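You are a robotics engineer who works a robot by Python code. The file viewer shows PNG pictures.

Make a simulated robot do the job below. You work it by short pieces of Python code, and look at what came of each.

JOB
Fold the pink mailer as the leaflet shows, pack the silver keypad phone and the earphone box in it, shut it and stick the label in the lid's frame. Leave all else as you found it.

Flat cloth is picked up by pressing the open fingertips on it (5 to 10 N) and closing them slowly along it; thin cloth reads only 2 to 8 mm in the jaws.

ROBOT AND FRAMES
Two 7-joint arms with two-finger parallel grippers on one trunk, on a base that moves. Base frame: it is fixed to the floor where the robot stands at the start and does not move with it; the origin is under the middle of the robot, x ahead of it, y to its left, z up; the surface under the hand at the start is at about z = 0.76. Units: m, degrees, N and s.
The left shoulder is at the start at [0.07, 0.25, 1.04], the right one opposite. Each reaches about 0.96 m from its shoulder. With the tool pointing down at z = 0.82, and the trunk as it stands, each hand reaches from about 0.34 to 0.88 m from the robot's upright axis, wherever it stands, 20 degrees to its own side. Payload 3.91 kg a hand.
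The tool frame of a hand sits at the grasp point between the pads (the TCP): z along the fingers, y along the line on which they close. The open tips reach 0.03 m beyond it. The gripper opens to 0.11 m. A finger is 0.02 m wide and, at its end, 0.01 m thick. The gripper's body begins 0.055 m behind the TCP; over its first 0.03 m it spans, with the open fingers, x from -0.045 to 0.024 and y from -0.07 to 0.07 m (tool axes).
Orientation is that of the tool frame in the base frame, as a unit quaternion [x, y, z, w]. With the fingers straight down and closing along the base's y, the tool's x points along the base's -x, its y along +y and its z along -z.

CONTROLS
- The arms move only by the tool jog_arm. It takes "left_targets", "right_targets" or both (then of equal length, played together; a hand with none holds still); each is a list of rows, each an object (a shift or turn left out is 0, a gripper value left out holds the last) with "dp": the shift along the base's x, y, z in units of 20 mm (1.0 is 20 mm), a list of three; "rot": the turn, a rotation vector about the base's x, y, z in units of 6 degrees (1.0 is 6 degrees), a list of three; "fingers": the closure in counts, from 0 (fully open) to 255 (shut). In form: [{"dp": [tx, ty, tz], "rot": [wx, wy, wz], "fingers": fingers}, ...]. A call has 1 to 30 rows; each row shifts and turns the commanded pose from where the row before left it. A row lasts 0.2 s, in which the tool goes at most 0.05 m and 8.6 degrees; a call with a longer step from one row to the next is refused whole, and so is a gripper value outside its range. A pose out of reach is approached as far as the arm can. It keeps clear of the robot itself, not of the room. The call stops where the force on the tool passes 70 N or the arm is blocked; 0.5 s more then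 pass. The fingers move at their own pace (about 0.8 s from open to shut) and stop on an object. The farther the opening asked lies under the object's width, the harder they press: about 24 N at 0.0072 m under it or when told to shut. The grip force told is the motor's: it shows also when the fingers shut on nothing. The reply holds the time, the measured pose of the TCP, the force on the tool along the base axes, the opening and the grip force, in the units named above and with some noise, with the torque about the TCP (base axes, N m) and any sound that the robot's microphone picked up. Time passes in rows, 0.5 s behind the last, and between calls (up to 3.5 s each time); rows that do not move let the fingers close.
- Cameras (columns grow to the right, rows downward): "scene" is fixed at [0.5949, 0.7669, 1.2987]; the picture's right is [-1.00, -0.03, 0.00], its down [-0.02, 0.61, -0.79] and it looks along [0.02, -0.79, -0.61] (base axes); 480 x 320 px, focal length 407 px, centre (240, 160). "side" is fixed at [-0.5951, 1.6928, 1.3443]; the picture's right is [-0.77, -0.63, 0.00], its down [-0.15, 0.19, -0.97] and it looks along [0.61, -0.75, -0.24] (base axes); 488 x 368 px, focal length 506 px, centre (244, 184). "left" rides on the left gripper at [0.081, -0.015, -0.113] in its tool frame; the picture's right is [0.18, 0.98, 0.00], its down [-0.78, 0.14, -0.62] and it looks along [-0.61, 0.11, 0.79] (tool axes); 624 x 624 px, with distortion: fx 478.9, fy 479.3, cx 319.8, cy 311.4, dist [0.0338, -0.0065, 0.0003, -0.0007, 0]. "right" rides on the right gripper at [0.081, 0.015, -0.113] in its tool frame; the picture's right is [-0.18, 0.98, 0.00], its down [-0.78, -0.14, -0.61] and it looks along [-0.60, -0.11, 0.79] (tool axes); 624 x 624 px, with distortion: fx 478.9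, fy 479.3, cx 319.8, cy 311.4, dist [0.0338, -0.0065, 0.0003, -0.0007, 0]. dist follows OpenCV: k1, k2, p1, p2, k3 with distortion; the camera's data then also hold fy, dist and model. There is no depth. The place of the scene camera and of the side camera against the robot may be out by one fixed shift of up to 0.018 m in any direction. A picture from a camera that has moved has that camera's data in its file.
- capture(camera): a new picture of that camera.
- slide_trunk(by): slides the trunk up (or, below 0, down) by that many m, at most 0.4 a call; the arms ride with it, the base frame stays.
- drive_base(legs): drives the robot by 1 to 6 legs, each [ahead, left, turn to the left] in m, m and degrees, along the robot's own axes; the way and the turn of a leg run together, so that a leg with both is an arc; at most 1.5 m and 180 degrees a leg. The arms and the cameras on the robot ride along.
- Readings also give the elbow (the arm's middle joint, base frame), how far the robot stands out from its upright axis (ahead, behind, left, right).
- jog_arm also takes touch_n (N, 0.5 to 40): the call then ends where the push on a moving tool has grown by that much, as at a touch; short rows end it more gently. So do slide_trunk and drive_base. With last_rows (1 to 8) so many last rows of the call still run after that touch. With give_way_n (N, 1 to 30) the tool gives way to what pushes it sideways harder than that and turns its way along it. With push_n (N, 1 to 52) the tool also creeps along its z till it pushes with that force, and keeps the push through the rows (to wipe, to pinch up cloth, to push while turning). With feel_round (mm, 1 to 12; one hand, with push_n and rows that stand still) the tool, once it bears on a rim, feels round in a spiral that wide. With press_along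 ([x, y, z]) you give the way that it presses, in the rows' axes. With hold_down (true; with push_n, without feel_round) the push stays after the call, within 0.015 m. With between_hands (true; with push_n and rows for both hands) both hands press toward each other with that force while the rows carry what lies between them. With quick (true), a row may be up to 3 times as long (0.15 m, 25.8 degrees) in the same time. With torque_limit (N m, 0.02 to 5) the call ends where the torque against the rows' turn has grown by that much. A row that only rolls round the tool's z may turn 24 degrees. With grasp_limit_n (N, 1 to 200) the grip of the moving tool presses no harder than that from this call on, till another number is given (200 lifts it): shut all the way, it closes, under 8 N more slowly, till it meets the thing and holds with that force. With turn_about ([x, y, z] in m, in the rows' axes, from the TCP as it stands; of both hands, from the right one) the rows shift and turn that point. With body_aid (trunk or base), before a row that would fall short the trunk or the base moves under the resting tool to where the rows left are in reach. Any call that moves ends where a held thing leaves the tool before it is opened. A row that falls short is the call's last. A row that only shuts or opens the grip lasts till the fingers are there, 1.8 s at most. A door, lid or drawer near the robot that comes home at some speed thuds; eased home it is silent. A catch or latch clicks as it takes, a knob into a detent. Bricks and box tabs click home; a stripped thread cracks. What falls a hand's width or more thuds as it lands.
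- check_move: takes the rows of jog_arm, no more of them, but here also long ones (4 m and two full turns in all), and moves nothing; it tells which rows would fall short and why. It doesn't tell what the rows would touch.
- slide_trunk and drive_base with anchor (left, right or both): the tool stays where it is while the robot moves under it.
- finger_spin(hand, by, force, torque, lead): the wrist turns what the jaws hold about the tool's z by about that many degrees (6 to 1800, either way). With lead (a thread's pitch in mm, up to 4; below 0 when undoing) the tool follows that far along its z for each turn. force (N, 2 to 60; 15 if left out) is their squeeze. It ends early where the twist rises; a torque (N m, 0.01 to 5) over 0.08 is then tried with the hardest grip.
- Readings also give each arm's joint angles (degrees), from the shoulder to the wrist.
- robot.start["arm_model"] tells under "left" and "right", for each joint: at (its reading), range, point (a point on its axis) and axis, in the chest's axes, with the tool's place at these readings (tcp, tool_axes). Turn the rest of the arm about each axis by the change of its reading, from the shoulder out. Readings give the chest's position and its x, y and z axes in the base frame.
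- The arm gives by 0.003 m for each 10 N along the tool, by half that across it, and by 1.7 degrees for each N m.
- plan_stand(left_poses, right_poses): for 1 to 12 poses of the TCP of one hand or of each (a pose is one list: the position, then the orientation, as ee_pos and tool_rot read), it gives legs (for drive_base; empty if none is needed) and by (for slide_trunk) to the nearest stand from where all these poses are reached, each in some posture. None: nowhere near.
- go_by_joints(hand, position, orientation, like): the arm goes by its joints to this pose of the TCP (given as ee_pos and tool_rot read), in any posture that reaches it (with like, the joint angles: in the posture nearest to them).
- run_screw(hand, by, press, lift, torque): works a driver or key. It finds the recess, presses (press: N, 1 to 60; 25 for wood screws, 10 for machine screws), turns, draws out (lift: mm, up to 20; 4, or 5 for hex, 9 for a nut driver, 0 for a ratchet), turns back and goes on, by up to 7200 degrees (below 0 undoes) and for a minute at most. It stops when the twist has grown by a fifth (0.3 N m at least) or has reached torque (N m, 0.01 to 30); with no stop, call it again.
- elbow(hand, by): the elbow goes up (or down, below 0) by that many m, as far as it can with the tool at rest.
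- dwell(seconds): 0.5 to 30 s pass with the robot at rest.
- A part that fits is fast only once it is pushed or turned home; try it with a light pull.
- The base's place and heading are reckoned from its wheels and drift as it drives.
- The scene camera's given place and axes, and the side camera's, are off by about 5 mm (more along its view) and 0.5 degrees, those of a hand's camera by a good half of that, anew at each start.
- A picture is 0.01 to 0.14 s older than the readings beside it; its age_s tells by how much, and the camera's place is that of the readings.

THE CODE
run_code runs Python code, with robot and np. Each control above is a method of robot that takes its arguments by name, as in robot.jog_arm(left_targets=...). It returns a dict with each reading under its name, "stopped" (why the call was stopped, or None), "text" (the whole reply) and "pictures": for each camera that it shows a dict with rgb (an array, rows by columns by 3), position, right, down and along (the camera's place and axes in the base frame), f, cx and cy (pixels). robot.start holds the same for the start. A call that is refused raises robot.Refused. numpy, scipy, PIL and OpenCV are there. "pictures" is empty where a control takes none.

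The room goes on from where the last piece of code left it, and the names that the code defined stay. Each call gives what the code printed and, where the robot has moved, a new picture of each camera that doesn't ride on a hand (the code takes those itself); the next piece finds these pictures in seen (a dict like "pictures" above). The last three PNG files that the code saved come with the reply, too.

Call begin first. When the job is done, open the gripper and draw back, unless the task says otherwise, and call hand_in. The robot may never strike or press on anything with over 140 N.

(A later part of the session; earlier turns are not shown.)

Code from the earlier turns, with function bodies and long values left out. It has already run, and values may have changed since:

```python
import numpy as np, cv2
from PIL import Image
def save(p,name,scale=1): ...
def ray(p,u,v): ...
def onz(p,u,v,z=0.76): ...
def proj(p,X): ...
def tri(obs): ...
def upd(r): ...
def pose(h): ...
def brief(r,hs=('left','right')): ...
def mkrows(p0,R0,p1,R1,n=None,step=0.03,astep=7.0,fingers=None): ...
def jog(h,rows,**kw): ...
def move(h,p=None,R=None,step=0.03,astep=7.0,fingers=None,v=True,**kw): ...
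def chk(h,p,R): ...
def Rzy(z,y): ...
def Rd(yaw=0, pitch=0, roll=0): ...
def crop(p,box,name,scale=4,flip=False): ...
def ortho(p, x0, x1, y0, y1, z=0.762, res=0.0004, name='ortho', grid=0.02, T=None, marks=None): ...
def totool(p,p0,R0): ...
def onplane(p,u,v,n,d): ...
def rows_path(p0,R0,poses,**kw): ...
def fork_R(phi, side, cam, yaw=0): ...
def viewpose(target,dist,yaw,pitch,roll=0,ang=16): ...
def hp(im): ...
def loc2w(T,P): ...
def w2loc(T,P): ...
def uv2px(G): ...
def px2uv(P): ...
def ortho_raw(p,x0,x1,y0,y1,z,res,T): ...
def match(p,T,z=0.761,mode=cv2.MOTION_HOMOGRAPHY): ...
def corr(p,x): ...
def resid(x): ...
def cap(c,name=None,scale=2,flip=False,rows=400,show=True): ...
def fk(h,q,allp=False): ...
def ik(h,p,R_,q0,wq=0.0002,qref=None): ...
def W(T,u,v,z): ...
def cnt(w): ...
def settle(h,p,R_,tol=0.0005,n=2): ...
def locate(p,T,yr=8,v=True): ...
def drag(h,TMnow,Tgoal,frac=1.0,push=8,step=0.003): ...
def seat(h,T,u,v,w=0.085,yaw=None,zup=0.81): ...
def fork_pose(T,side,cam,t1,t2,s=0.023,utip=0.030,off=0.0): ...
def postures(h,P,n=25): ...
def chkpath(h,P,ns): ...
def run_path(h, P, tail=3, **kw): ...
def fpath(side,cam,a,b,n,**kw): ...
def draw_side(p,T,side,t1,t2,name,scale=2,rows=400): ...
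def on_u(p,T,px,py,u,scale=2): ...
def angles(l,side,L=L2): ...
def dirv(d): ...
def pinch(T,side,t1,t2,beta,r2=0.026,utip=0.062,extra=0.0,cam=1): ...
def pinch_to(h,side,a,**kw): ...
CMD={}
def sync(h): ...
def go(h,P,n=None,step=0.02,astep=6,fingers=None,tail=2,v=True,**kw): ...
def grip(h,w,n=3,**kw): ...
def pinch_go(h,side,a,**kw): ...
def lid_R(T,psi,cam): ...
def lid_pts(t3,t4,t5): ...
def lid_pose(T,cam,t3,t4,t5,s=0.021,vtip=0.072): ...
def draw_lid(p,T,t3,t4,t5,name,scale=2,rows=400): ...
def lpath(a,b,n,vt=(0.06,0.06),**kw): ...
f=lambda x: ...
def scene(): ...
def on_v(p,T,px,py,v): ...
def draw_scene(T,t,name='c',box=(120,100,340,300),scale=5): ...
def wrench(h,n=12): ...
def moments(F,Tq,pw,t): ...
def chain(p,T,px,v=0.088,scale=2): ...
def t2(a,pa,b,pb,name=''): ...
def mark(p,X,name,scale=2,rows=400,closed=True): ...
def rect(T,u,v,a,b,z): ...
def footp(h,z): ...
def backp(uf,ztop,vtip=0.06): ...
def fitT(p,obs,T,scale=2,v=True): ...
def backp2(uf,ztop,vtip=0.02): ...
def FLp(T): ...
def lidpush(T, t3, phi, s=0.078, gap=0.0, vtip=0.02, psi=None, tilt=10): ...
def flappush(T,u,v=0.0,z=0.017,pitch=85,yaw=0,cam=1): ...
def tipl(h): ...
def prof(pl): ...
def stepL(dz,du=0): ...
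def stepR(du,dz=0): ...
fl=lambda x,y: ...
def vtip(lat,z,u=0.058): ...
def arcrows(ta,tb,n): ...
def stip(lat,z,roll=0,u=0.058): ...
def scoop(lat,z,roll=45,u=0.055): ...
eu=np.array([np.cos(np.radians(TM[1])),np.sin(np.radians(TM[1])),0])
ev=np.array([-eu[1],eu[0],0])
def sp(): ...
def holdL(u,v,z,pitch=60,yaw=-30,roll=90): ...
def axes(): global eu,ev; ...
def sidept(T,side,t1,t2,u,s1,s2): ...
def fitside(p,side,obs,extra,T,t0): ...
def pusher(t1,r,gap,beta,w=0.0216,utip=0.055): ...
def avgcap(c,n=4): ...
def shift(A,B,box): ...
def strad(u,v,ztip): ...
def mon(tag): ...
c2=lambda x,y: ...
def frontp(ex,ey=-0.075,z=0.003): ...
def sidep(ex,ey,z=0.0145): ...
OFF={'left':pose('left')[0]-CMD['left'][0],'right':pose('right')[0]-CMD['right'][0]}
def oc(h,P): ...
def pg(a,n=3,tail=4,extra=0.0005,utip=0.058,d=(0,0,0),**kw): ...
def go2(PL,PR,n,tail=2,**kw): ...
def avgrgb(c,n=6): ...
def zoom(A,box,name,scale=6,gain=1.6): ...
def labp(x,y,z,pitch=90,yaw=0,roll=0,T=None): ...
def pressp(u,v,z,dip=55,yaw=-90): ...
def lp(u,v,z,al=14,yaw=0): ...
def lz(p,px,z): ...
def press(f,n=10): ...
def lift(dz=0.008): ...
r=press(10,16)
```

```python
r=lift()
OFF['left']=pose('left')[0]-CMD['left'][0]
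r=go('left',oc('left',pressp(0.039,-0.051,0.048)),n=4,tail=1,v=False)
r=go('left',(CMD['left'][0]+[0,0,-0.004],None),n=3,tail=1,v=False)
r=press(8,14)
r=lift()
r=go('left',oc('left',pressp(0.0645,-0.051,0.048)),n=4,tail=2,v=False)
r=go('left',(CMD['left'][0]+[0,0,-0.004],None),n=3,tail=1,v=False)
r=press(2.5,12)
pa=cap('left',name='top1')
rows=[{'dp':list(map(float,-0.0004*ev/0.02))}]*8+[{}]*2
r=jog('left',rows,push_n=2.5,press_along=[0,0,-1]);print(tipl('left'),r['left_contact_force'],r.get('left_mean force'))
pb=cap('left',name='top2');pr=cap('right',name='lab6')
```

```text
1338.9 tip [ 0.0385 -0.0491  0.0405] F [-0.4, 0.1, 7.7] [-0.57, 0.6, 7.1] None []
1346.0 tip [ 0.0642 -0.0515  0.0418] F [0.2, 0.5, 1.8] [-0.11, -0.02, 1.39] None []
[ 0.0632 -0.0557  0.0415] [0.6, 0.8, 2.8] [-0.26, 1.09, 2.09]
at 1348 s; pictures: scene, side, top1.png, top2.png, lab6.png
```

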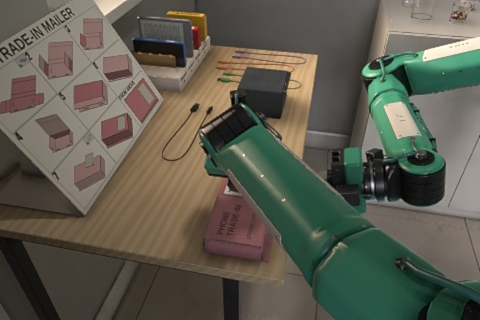

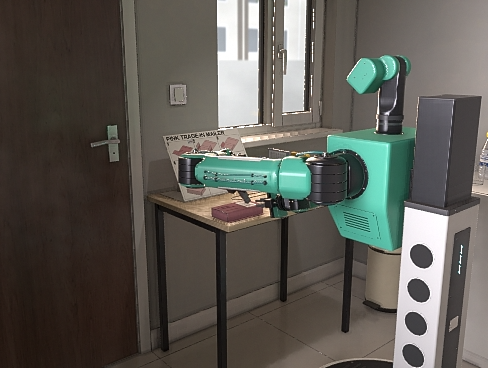

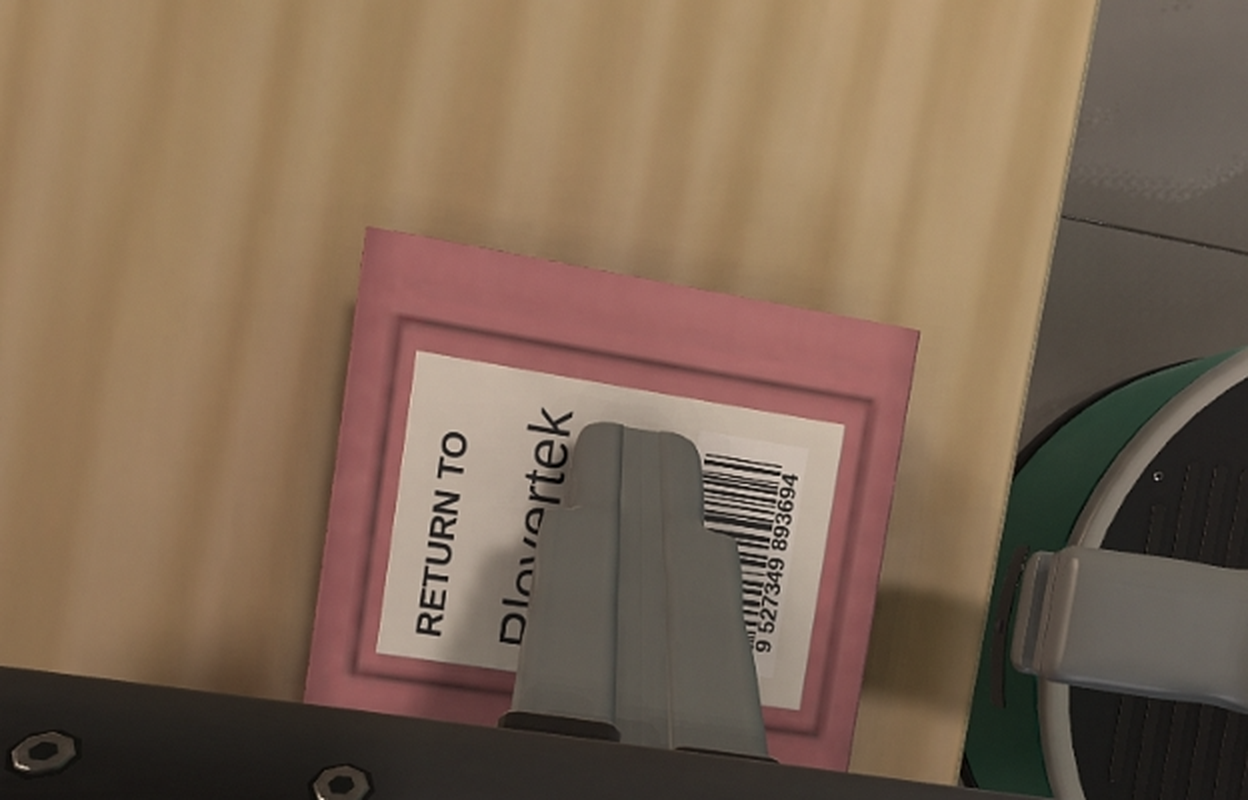

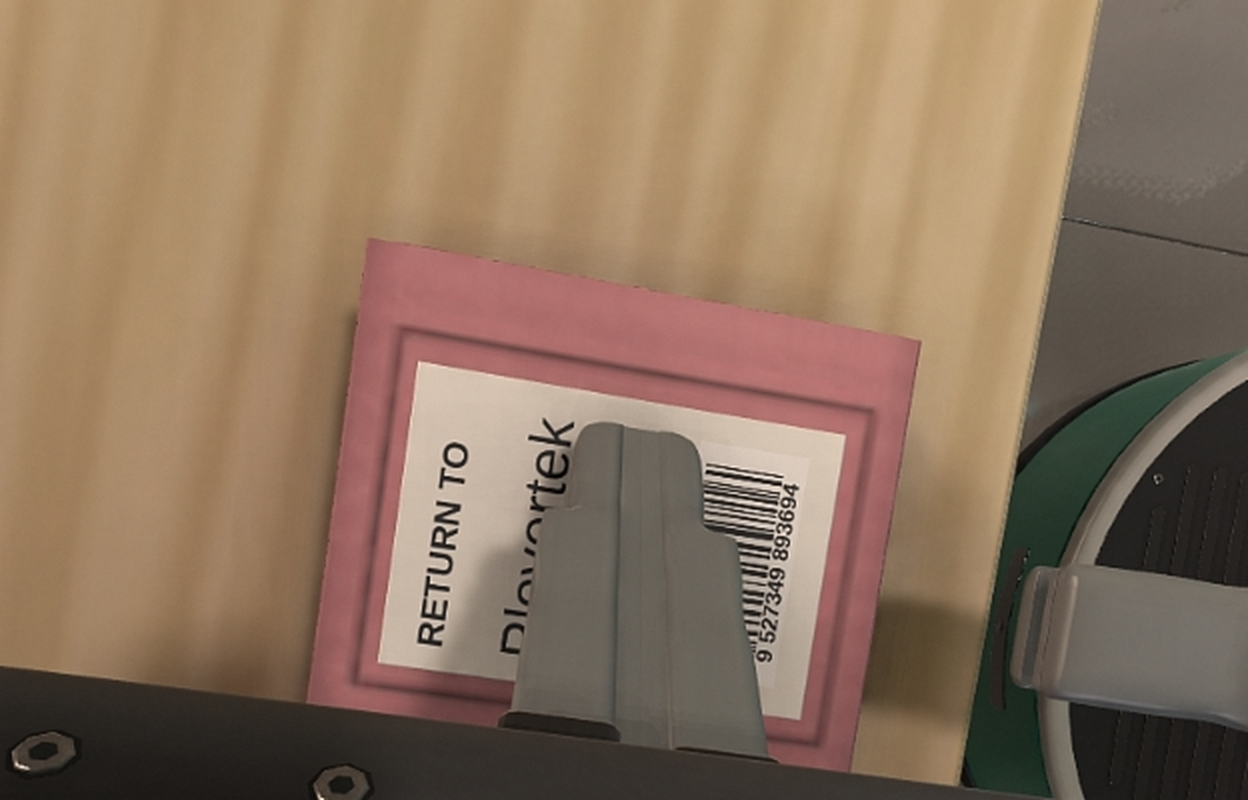

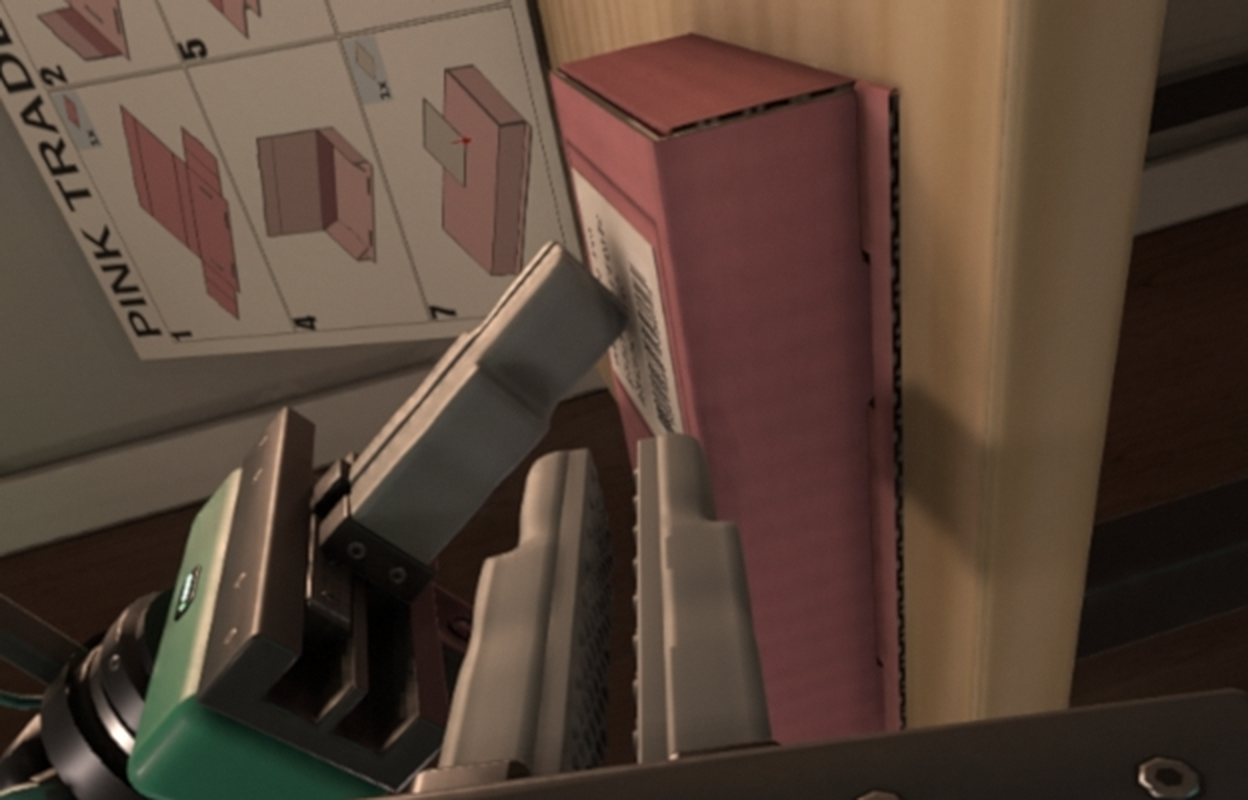

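```python
r=lift(0.02)
r=go('left',pressp(0.05,0.05,0.10,dip=45),n=6,tail=0,v=False)
r=go('left',pressp(0.04,0.135,0.06,dip=25,yaw=-80),n=8,tail=3,fingers=0,v=False)
r=go('right',lp(-0.08,-0.10,0.10,al=25,yaw=10),n=8,tail=4,fingers=0,v=False)
brief(r)
pl=cap('left');pr=cap('right');crop(scene(),(170,130,340,300),'c',scale=5)
```

```text
t=1356.9 stopped=None
 left: p=[0.6025, 0.4178, 0.8322] z=[ 0.002 -0.904 -0.428] y=[-1.    -0.004  0.002] F=[0.1, -0.2, 0.2] T=[0.01, -0.03, 0.02] w=0.1096 g=0.0
 right: p=[0.4129, 0.1808, 0.8711] z=[ 0.903 -0.006 -0.429] y=[-0.429 -0.001 -0.903] F=[-0.3, 0.2, -1.0] T=[0.0, -0.01, 0.01] w=0.1097 g=0.0
 right joints allow a turn about the tool's z of: [200.0, -230.0]
at 1357 s; pictures: scene, side, left.png, right.png, c.png
```

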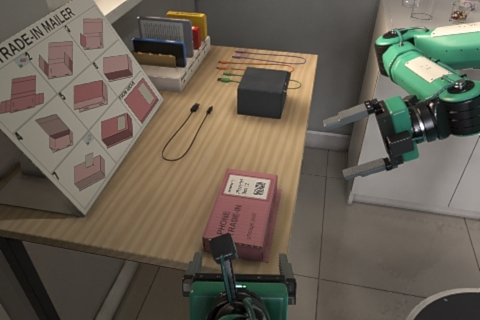

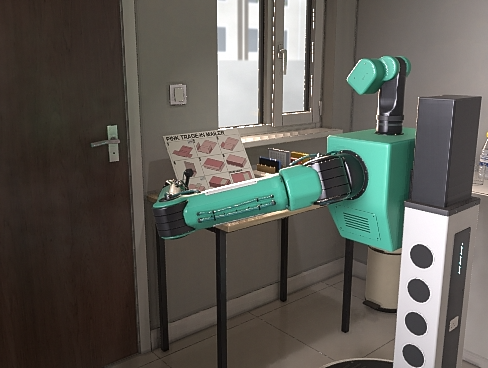

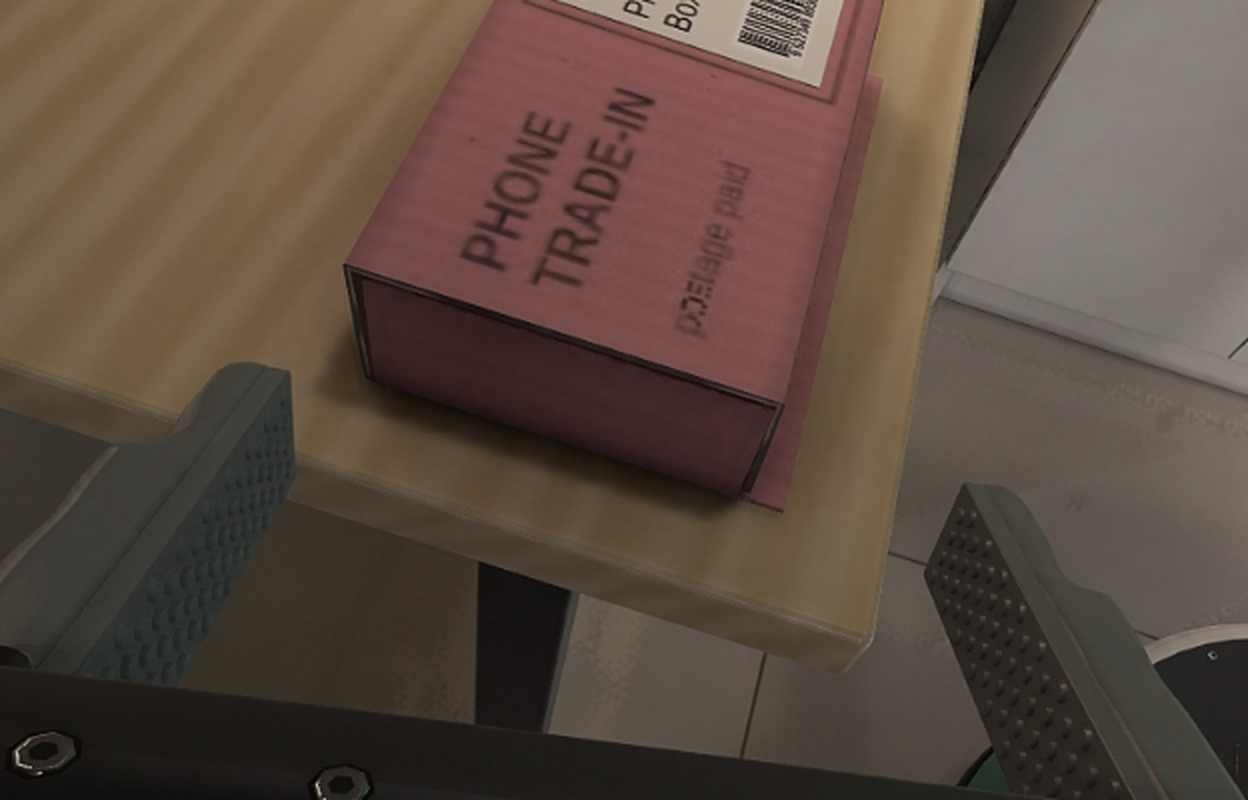

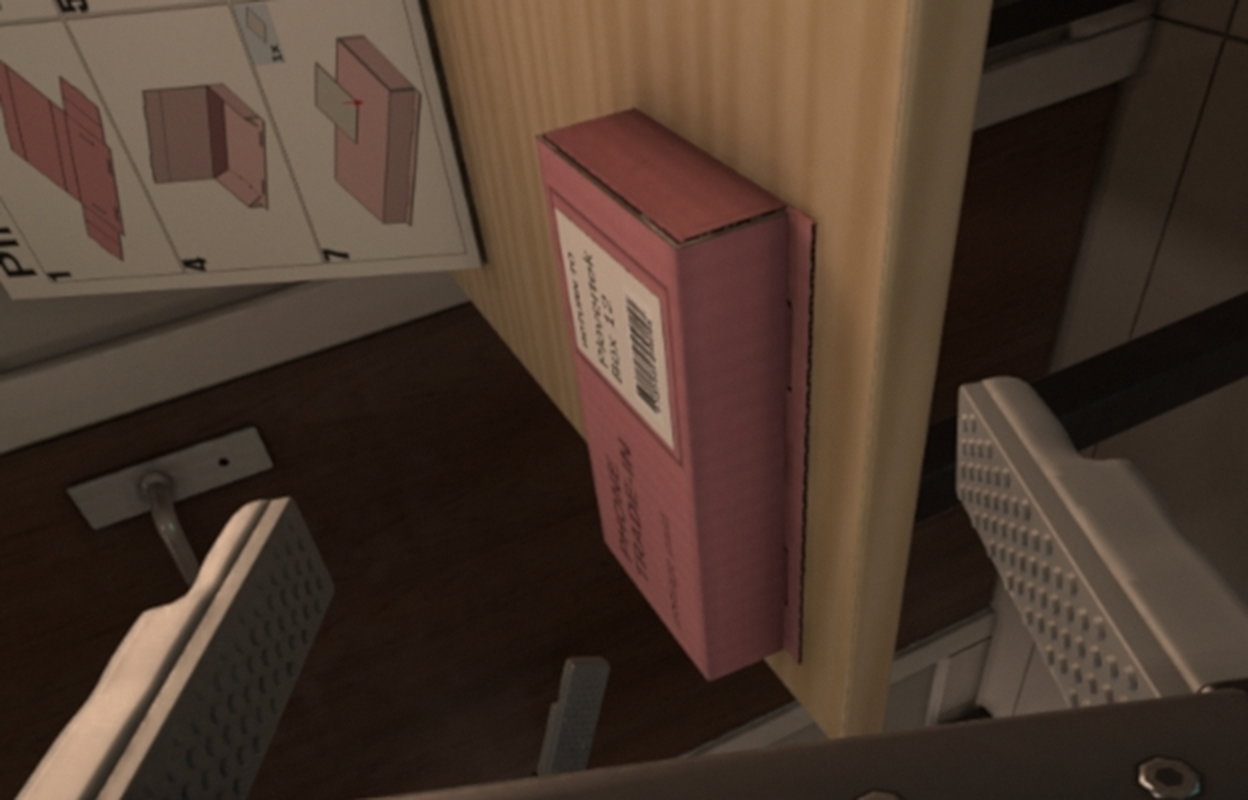

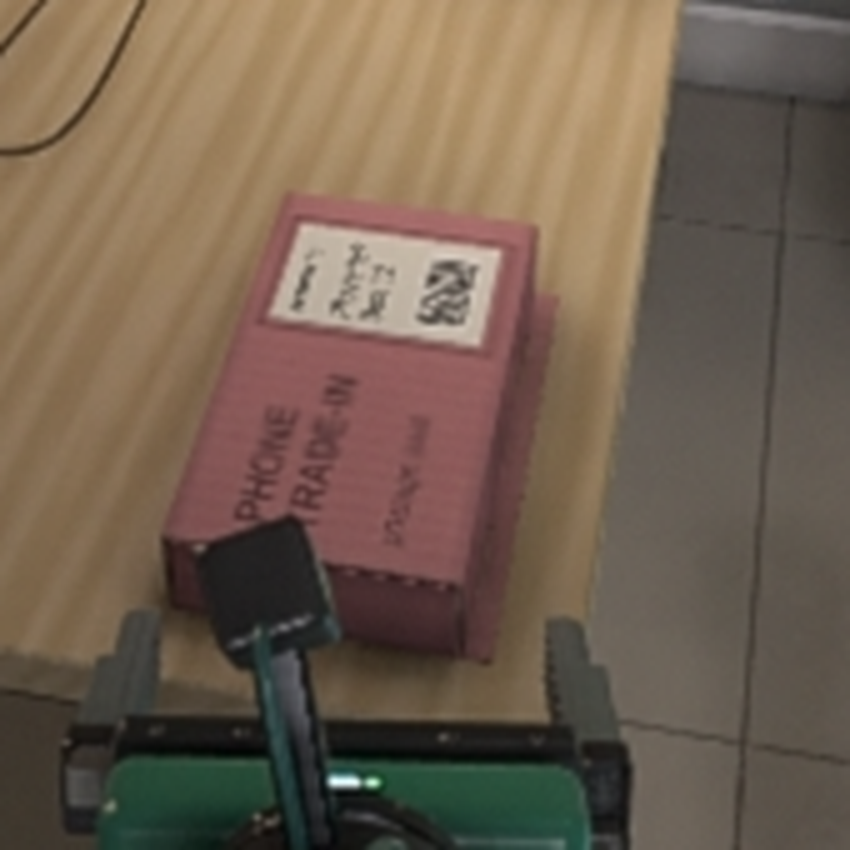

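```python
PL=(CMD['left'][0]+0.12*ev-0.12*eu+[0,0,0.08],CMD['left'][1]);PR=(CMD['right'][0]-0.05*eu-0.12*ev+[0,0,0.06],CMD['right'][1])
chkpath('left',[PL],[8]);chkpath('right',[PR],[8])
r=go2(PL,PR,10,tail=3)
r=upd(robot.dwell(seconds=10));brief(r)
a=robot.start['pictures']['scene']['rgb'];b=avgrgb('scene',4).astype(np.uint8)
Image.fromarray(a).resize((1200,800),Image.LANCZOS).save('start.png');Image.fromarray(b).resize((1200,800),Image.LANCZOS).save('now.png')
a=robot.start['pictures']['side']['rgb'];b=avgrgb('side',2).astype(np.uint8)
Image.fromarray(np.hstack([a,b])).resize((1464,552),Image.LANCZOS).save('sides.png')
```

```text
8 every row is in reach
8 right hand would fall short: row 3, 4, 5, 6, 7, 8 (row 3: joint 4 at its end (1 is at the shoulder); short by 0.009 m and 0.0 degrees; the last pose is in reach with the trunk moved by 0.2 m; with body_aid the robot looks for a place from which the rows are in reach)
t=1358.3 stopped=None
 left: p=[0.5635, 0.4735, 0.8648] z=[ 0.001 -0.904 -0.428] y=[-1.    -0.001  0.001] F=[-1.1, -0.3, 0.8] T=[-0.01, 0.02, -0.03] w=0.1096 g=0.1
 right: p=[0.3918, 0.1451, 0.8877] z=[ 0.904 -0.008 -0.428] y=[-0.428 -0.003 -0.904] F=[0.1, 0.0, -0.5] T=[-0.01, 0.02, 0.03] w=0.1097 g=0.1
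 right hand out of reach, approached as far as the arm can: row 4 (row 4: joint 4 at its end (1 is at the shoulder); short by 0.013 m and 0.0 degrees) | left joints allow a turn about the tool's z of: [110.0, -280.0] | right joints allow a turn about the tool's z of: [220.0, -230.0]
1358.3 L [-0.0067  0.1839  0.0909] None R [-0.0966 -0.1382  0.1139] None []
t=1368.3 stopped=None
 left: p=[0.5633, 0.4737, 0.8653] z=[ 0.002 -0.904 -0.428] y=[-1.    -0.004  0.002] F=[0.1, -0.1, 0.0] T=[0.01, -0.03, 0.03] w=0.1096 g=0.1
 right: p=[0.3916, 0.1454, 0.8877] z=[ 0.903 -0.005 -0.43 ] y=[-0.43   0.    -0.903] F=[-0.3, 0.6, 0.1] T=[-0.01, -0.01, 0.0] w=0.1097 g=0.0
at 1368 s; pictures: scene, side, start.png, now.png, sides.png
```

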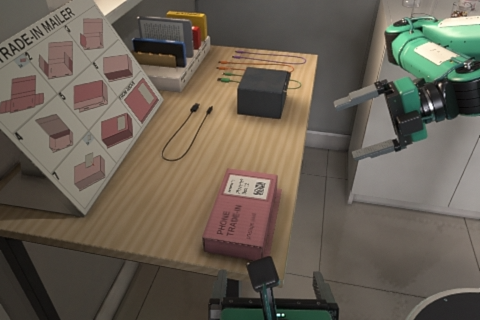

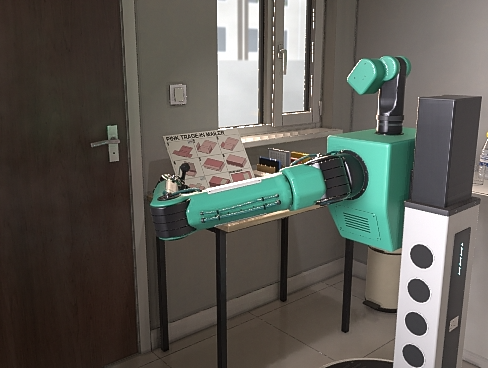

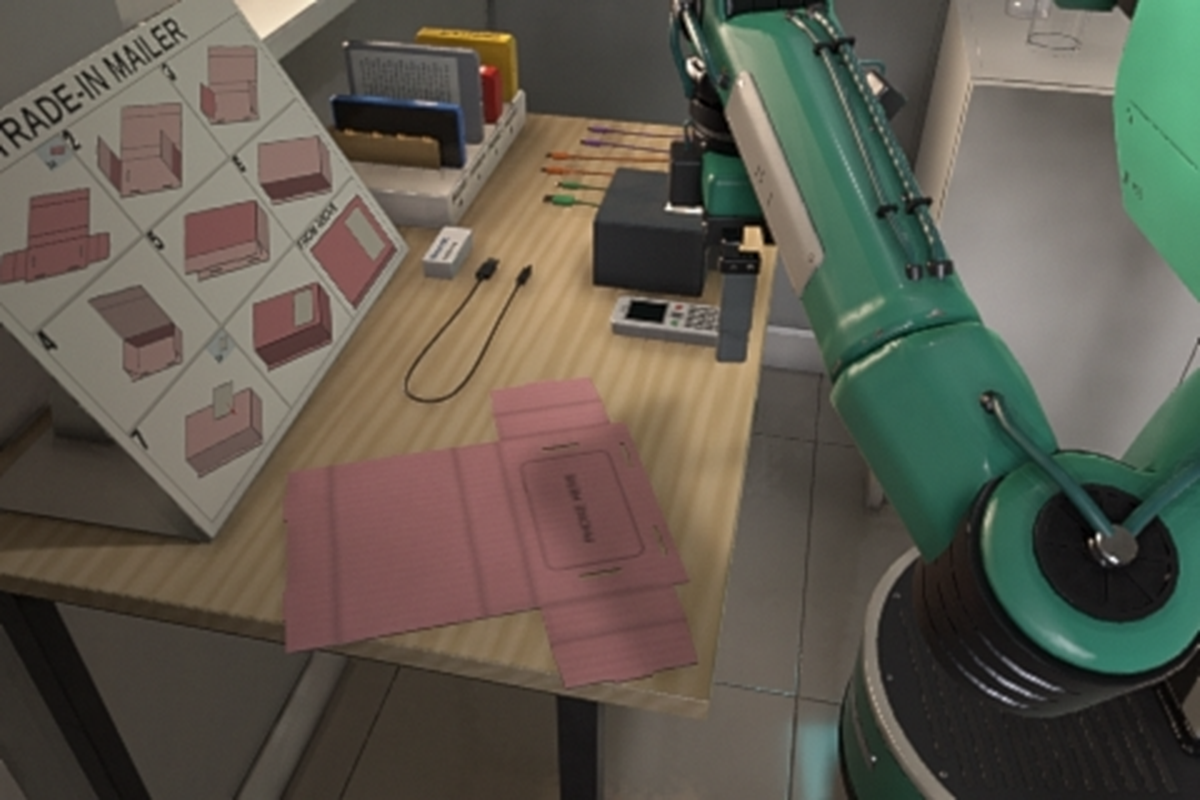

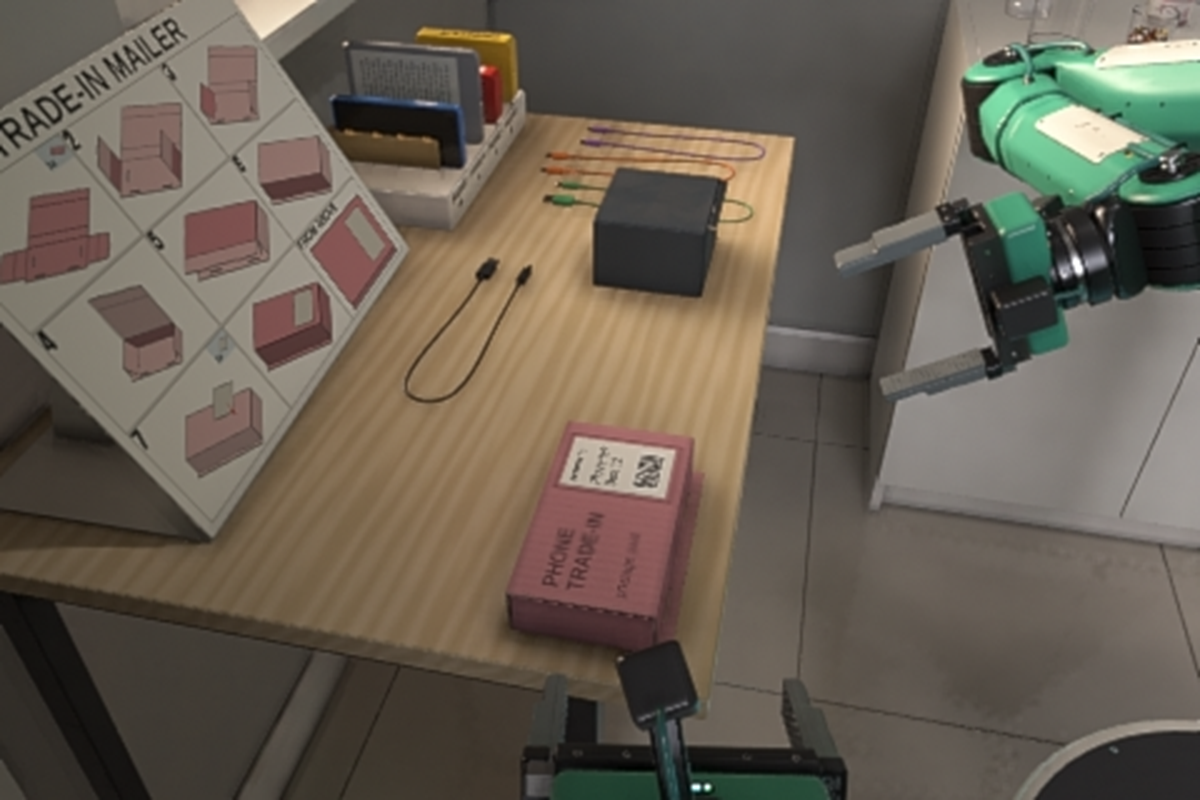

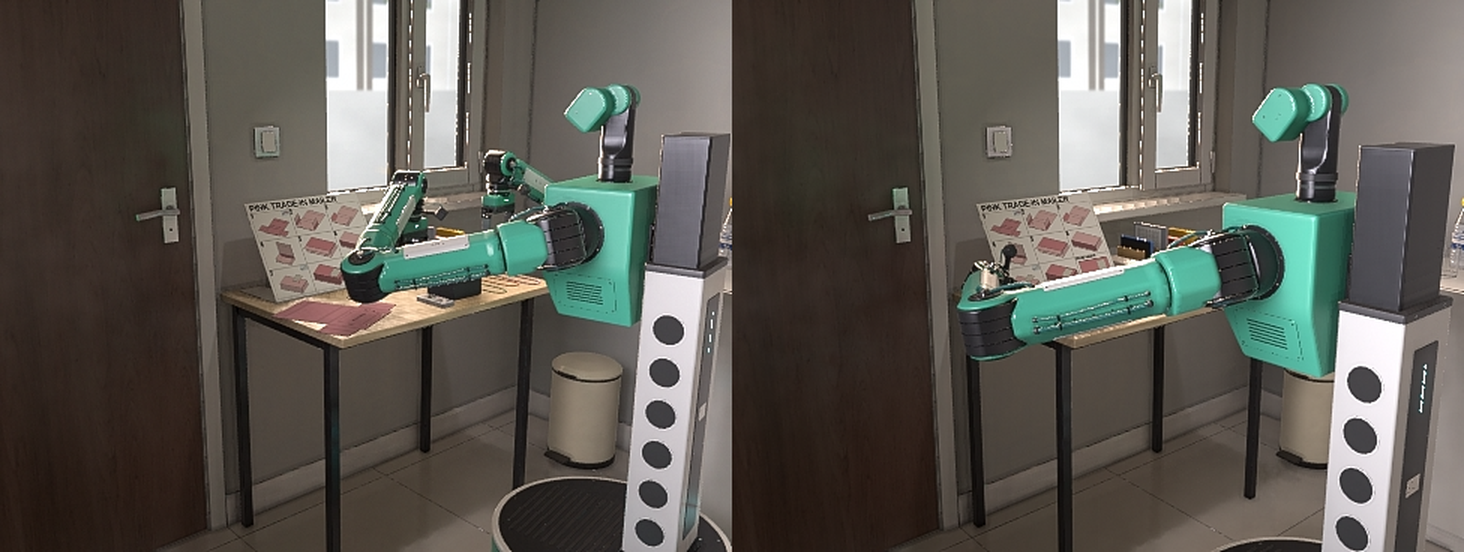

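```python
r=upd(robot.slide_trunk(by=0.12));brief(r)
r=upd(robot.dwell(seconds=5))
crop(scene(),(170,130,340,300),'c',scale=5);pr=cap('right');pl=cap('left')
```

```text
t=1370.2 stopped=None
 left: p=[0.5648, 0.4735, 0.9838] z=[ 0.001 -0.904 -0.428] y=[-1.    -0.001  0.001] F=[-0.8, -0.2, 0.5] T=[-0.02, -0.02, 0.01] w=0.1096 g=0.0
 right: p=[0.394, 0.1452, 1.0069] z=[ 0.903 -0.005 -0.43 ] y=[-0.43   0.    -0.903] F=[1.4, -0.6, 0.0] T=[-0.04, 0.01, 0.01] w=0.1097 g=0.2
at 1375 s; pictures: scene, side, c.png, right.png, left.png
```

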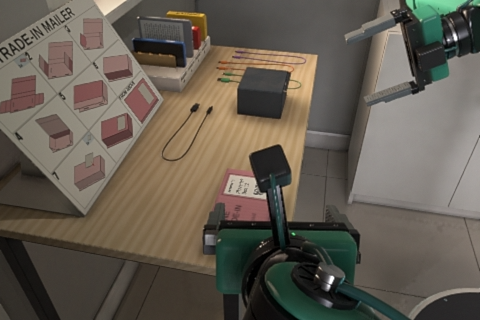

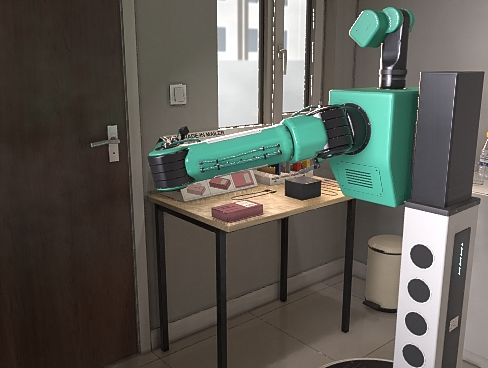

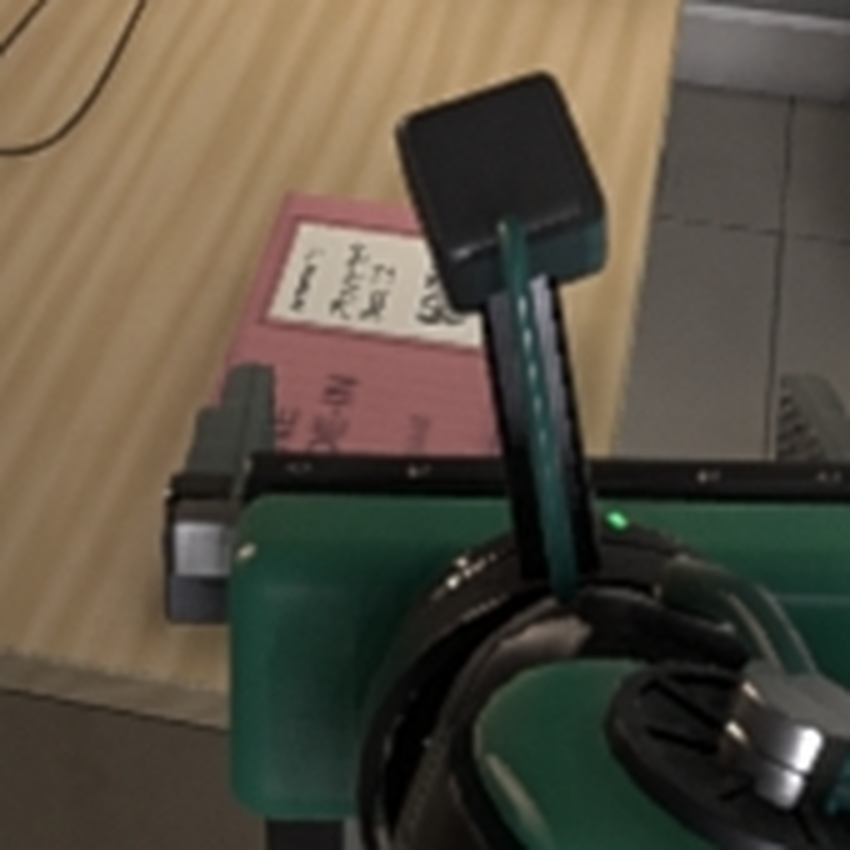

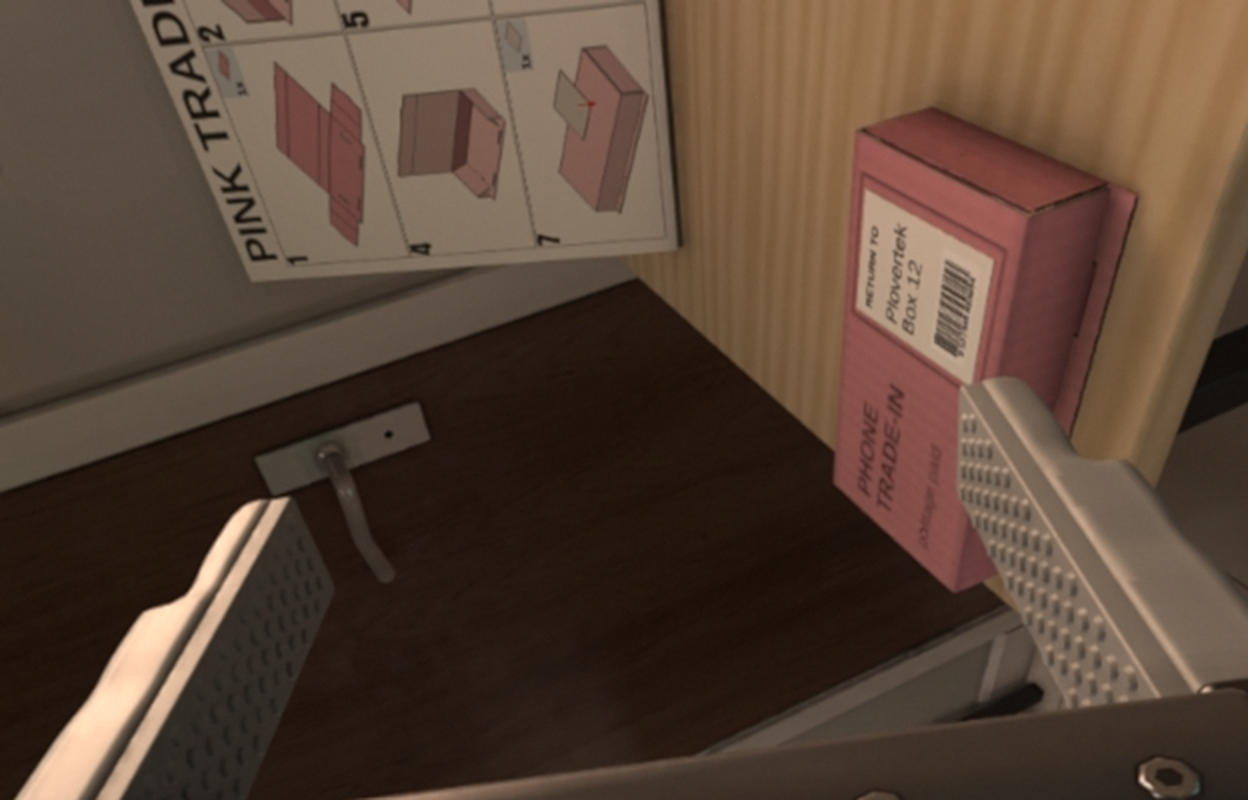

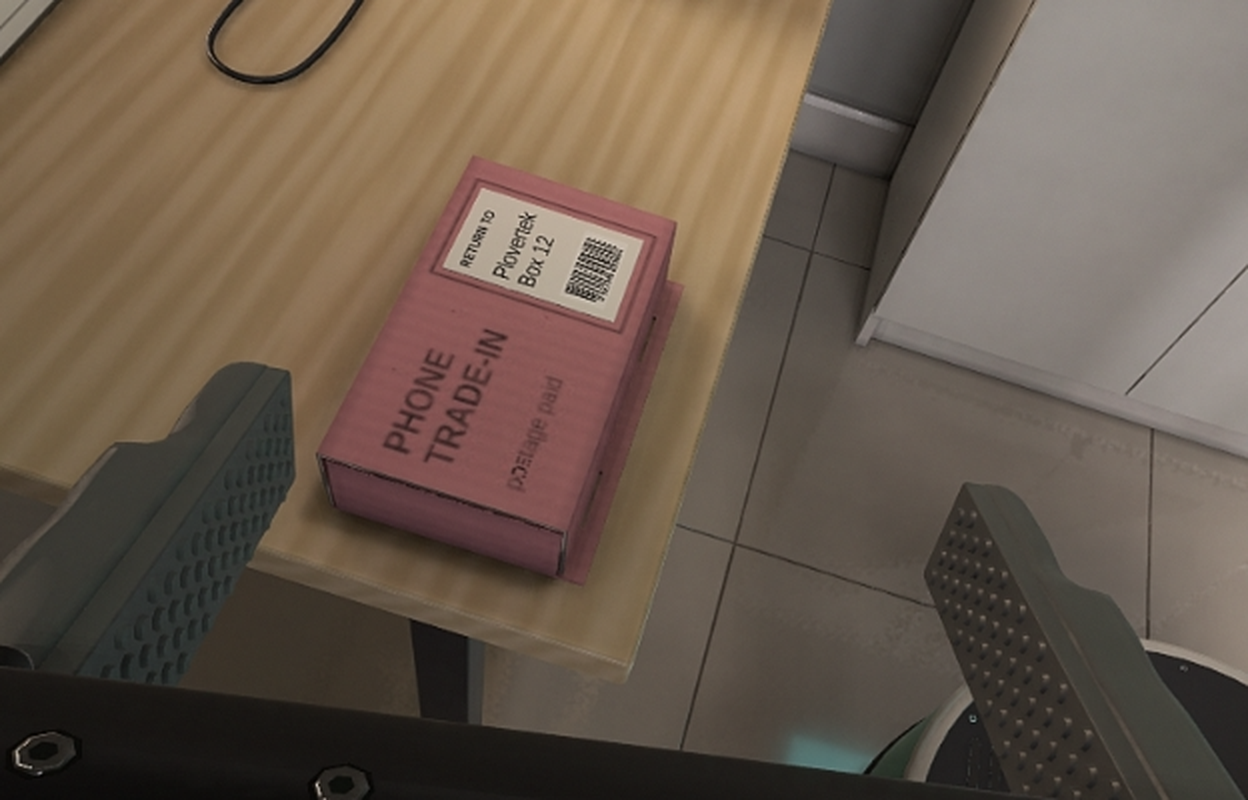

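Request:
hand_in()

```text
Handed in.
```

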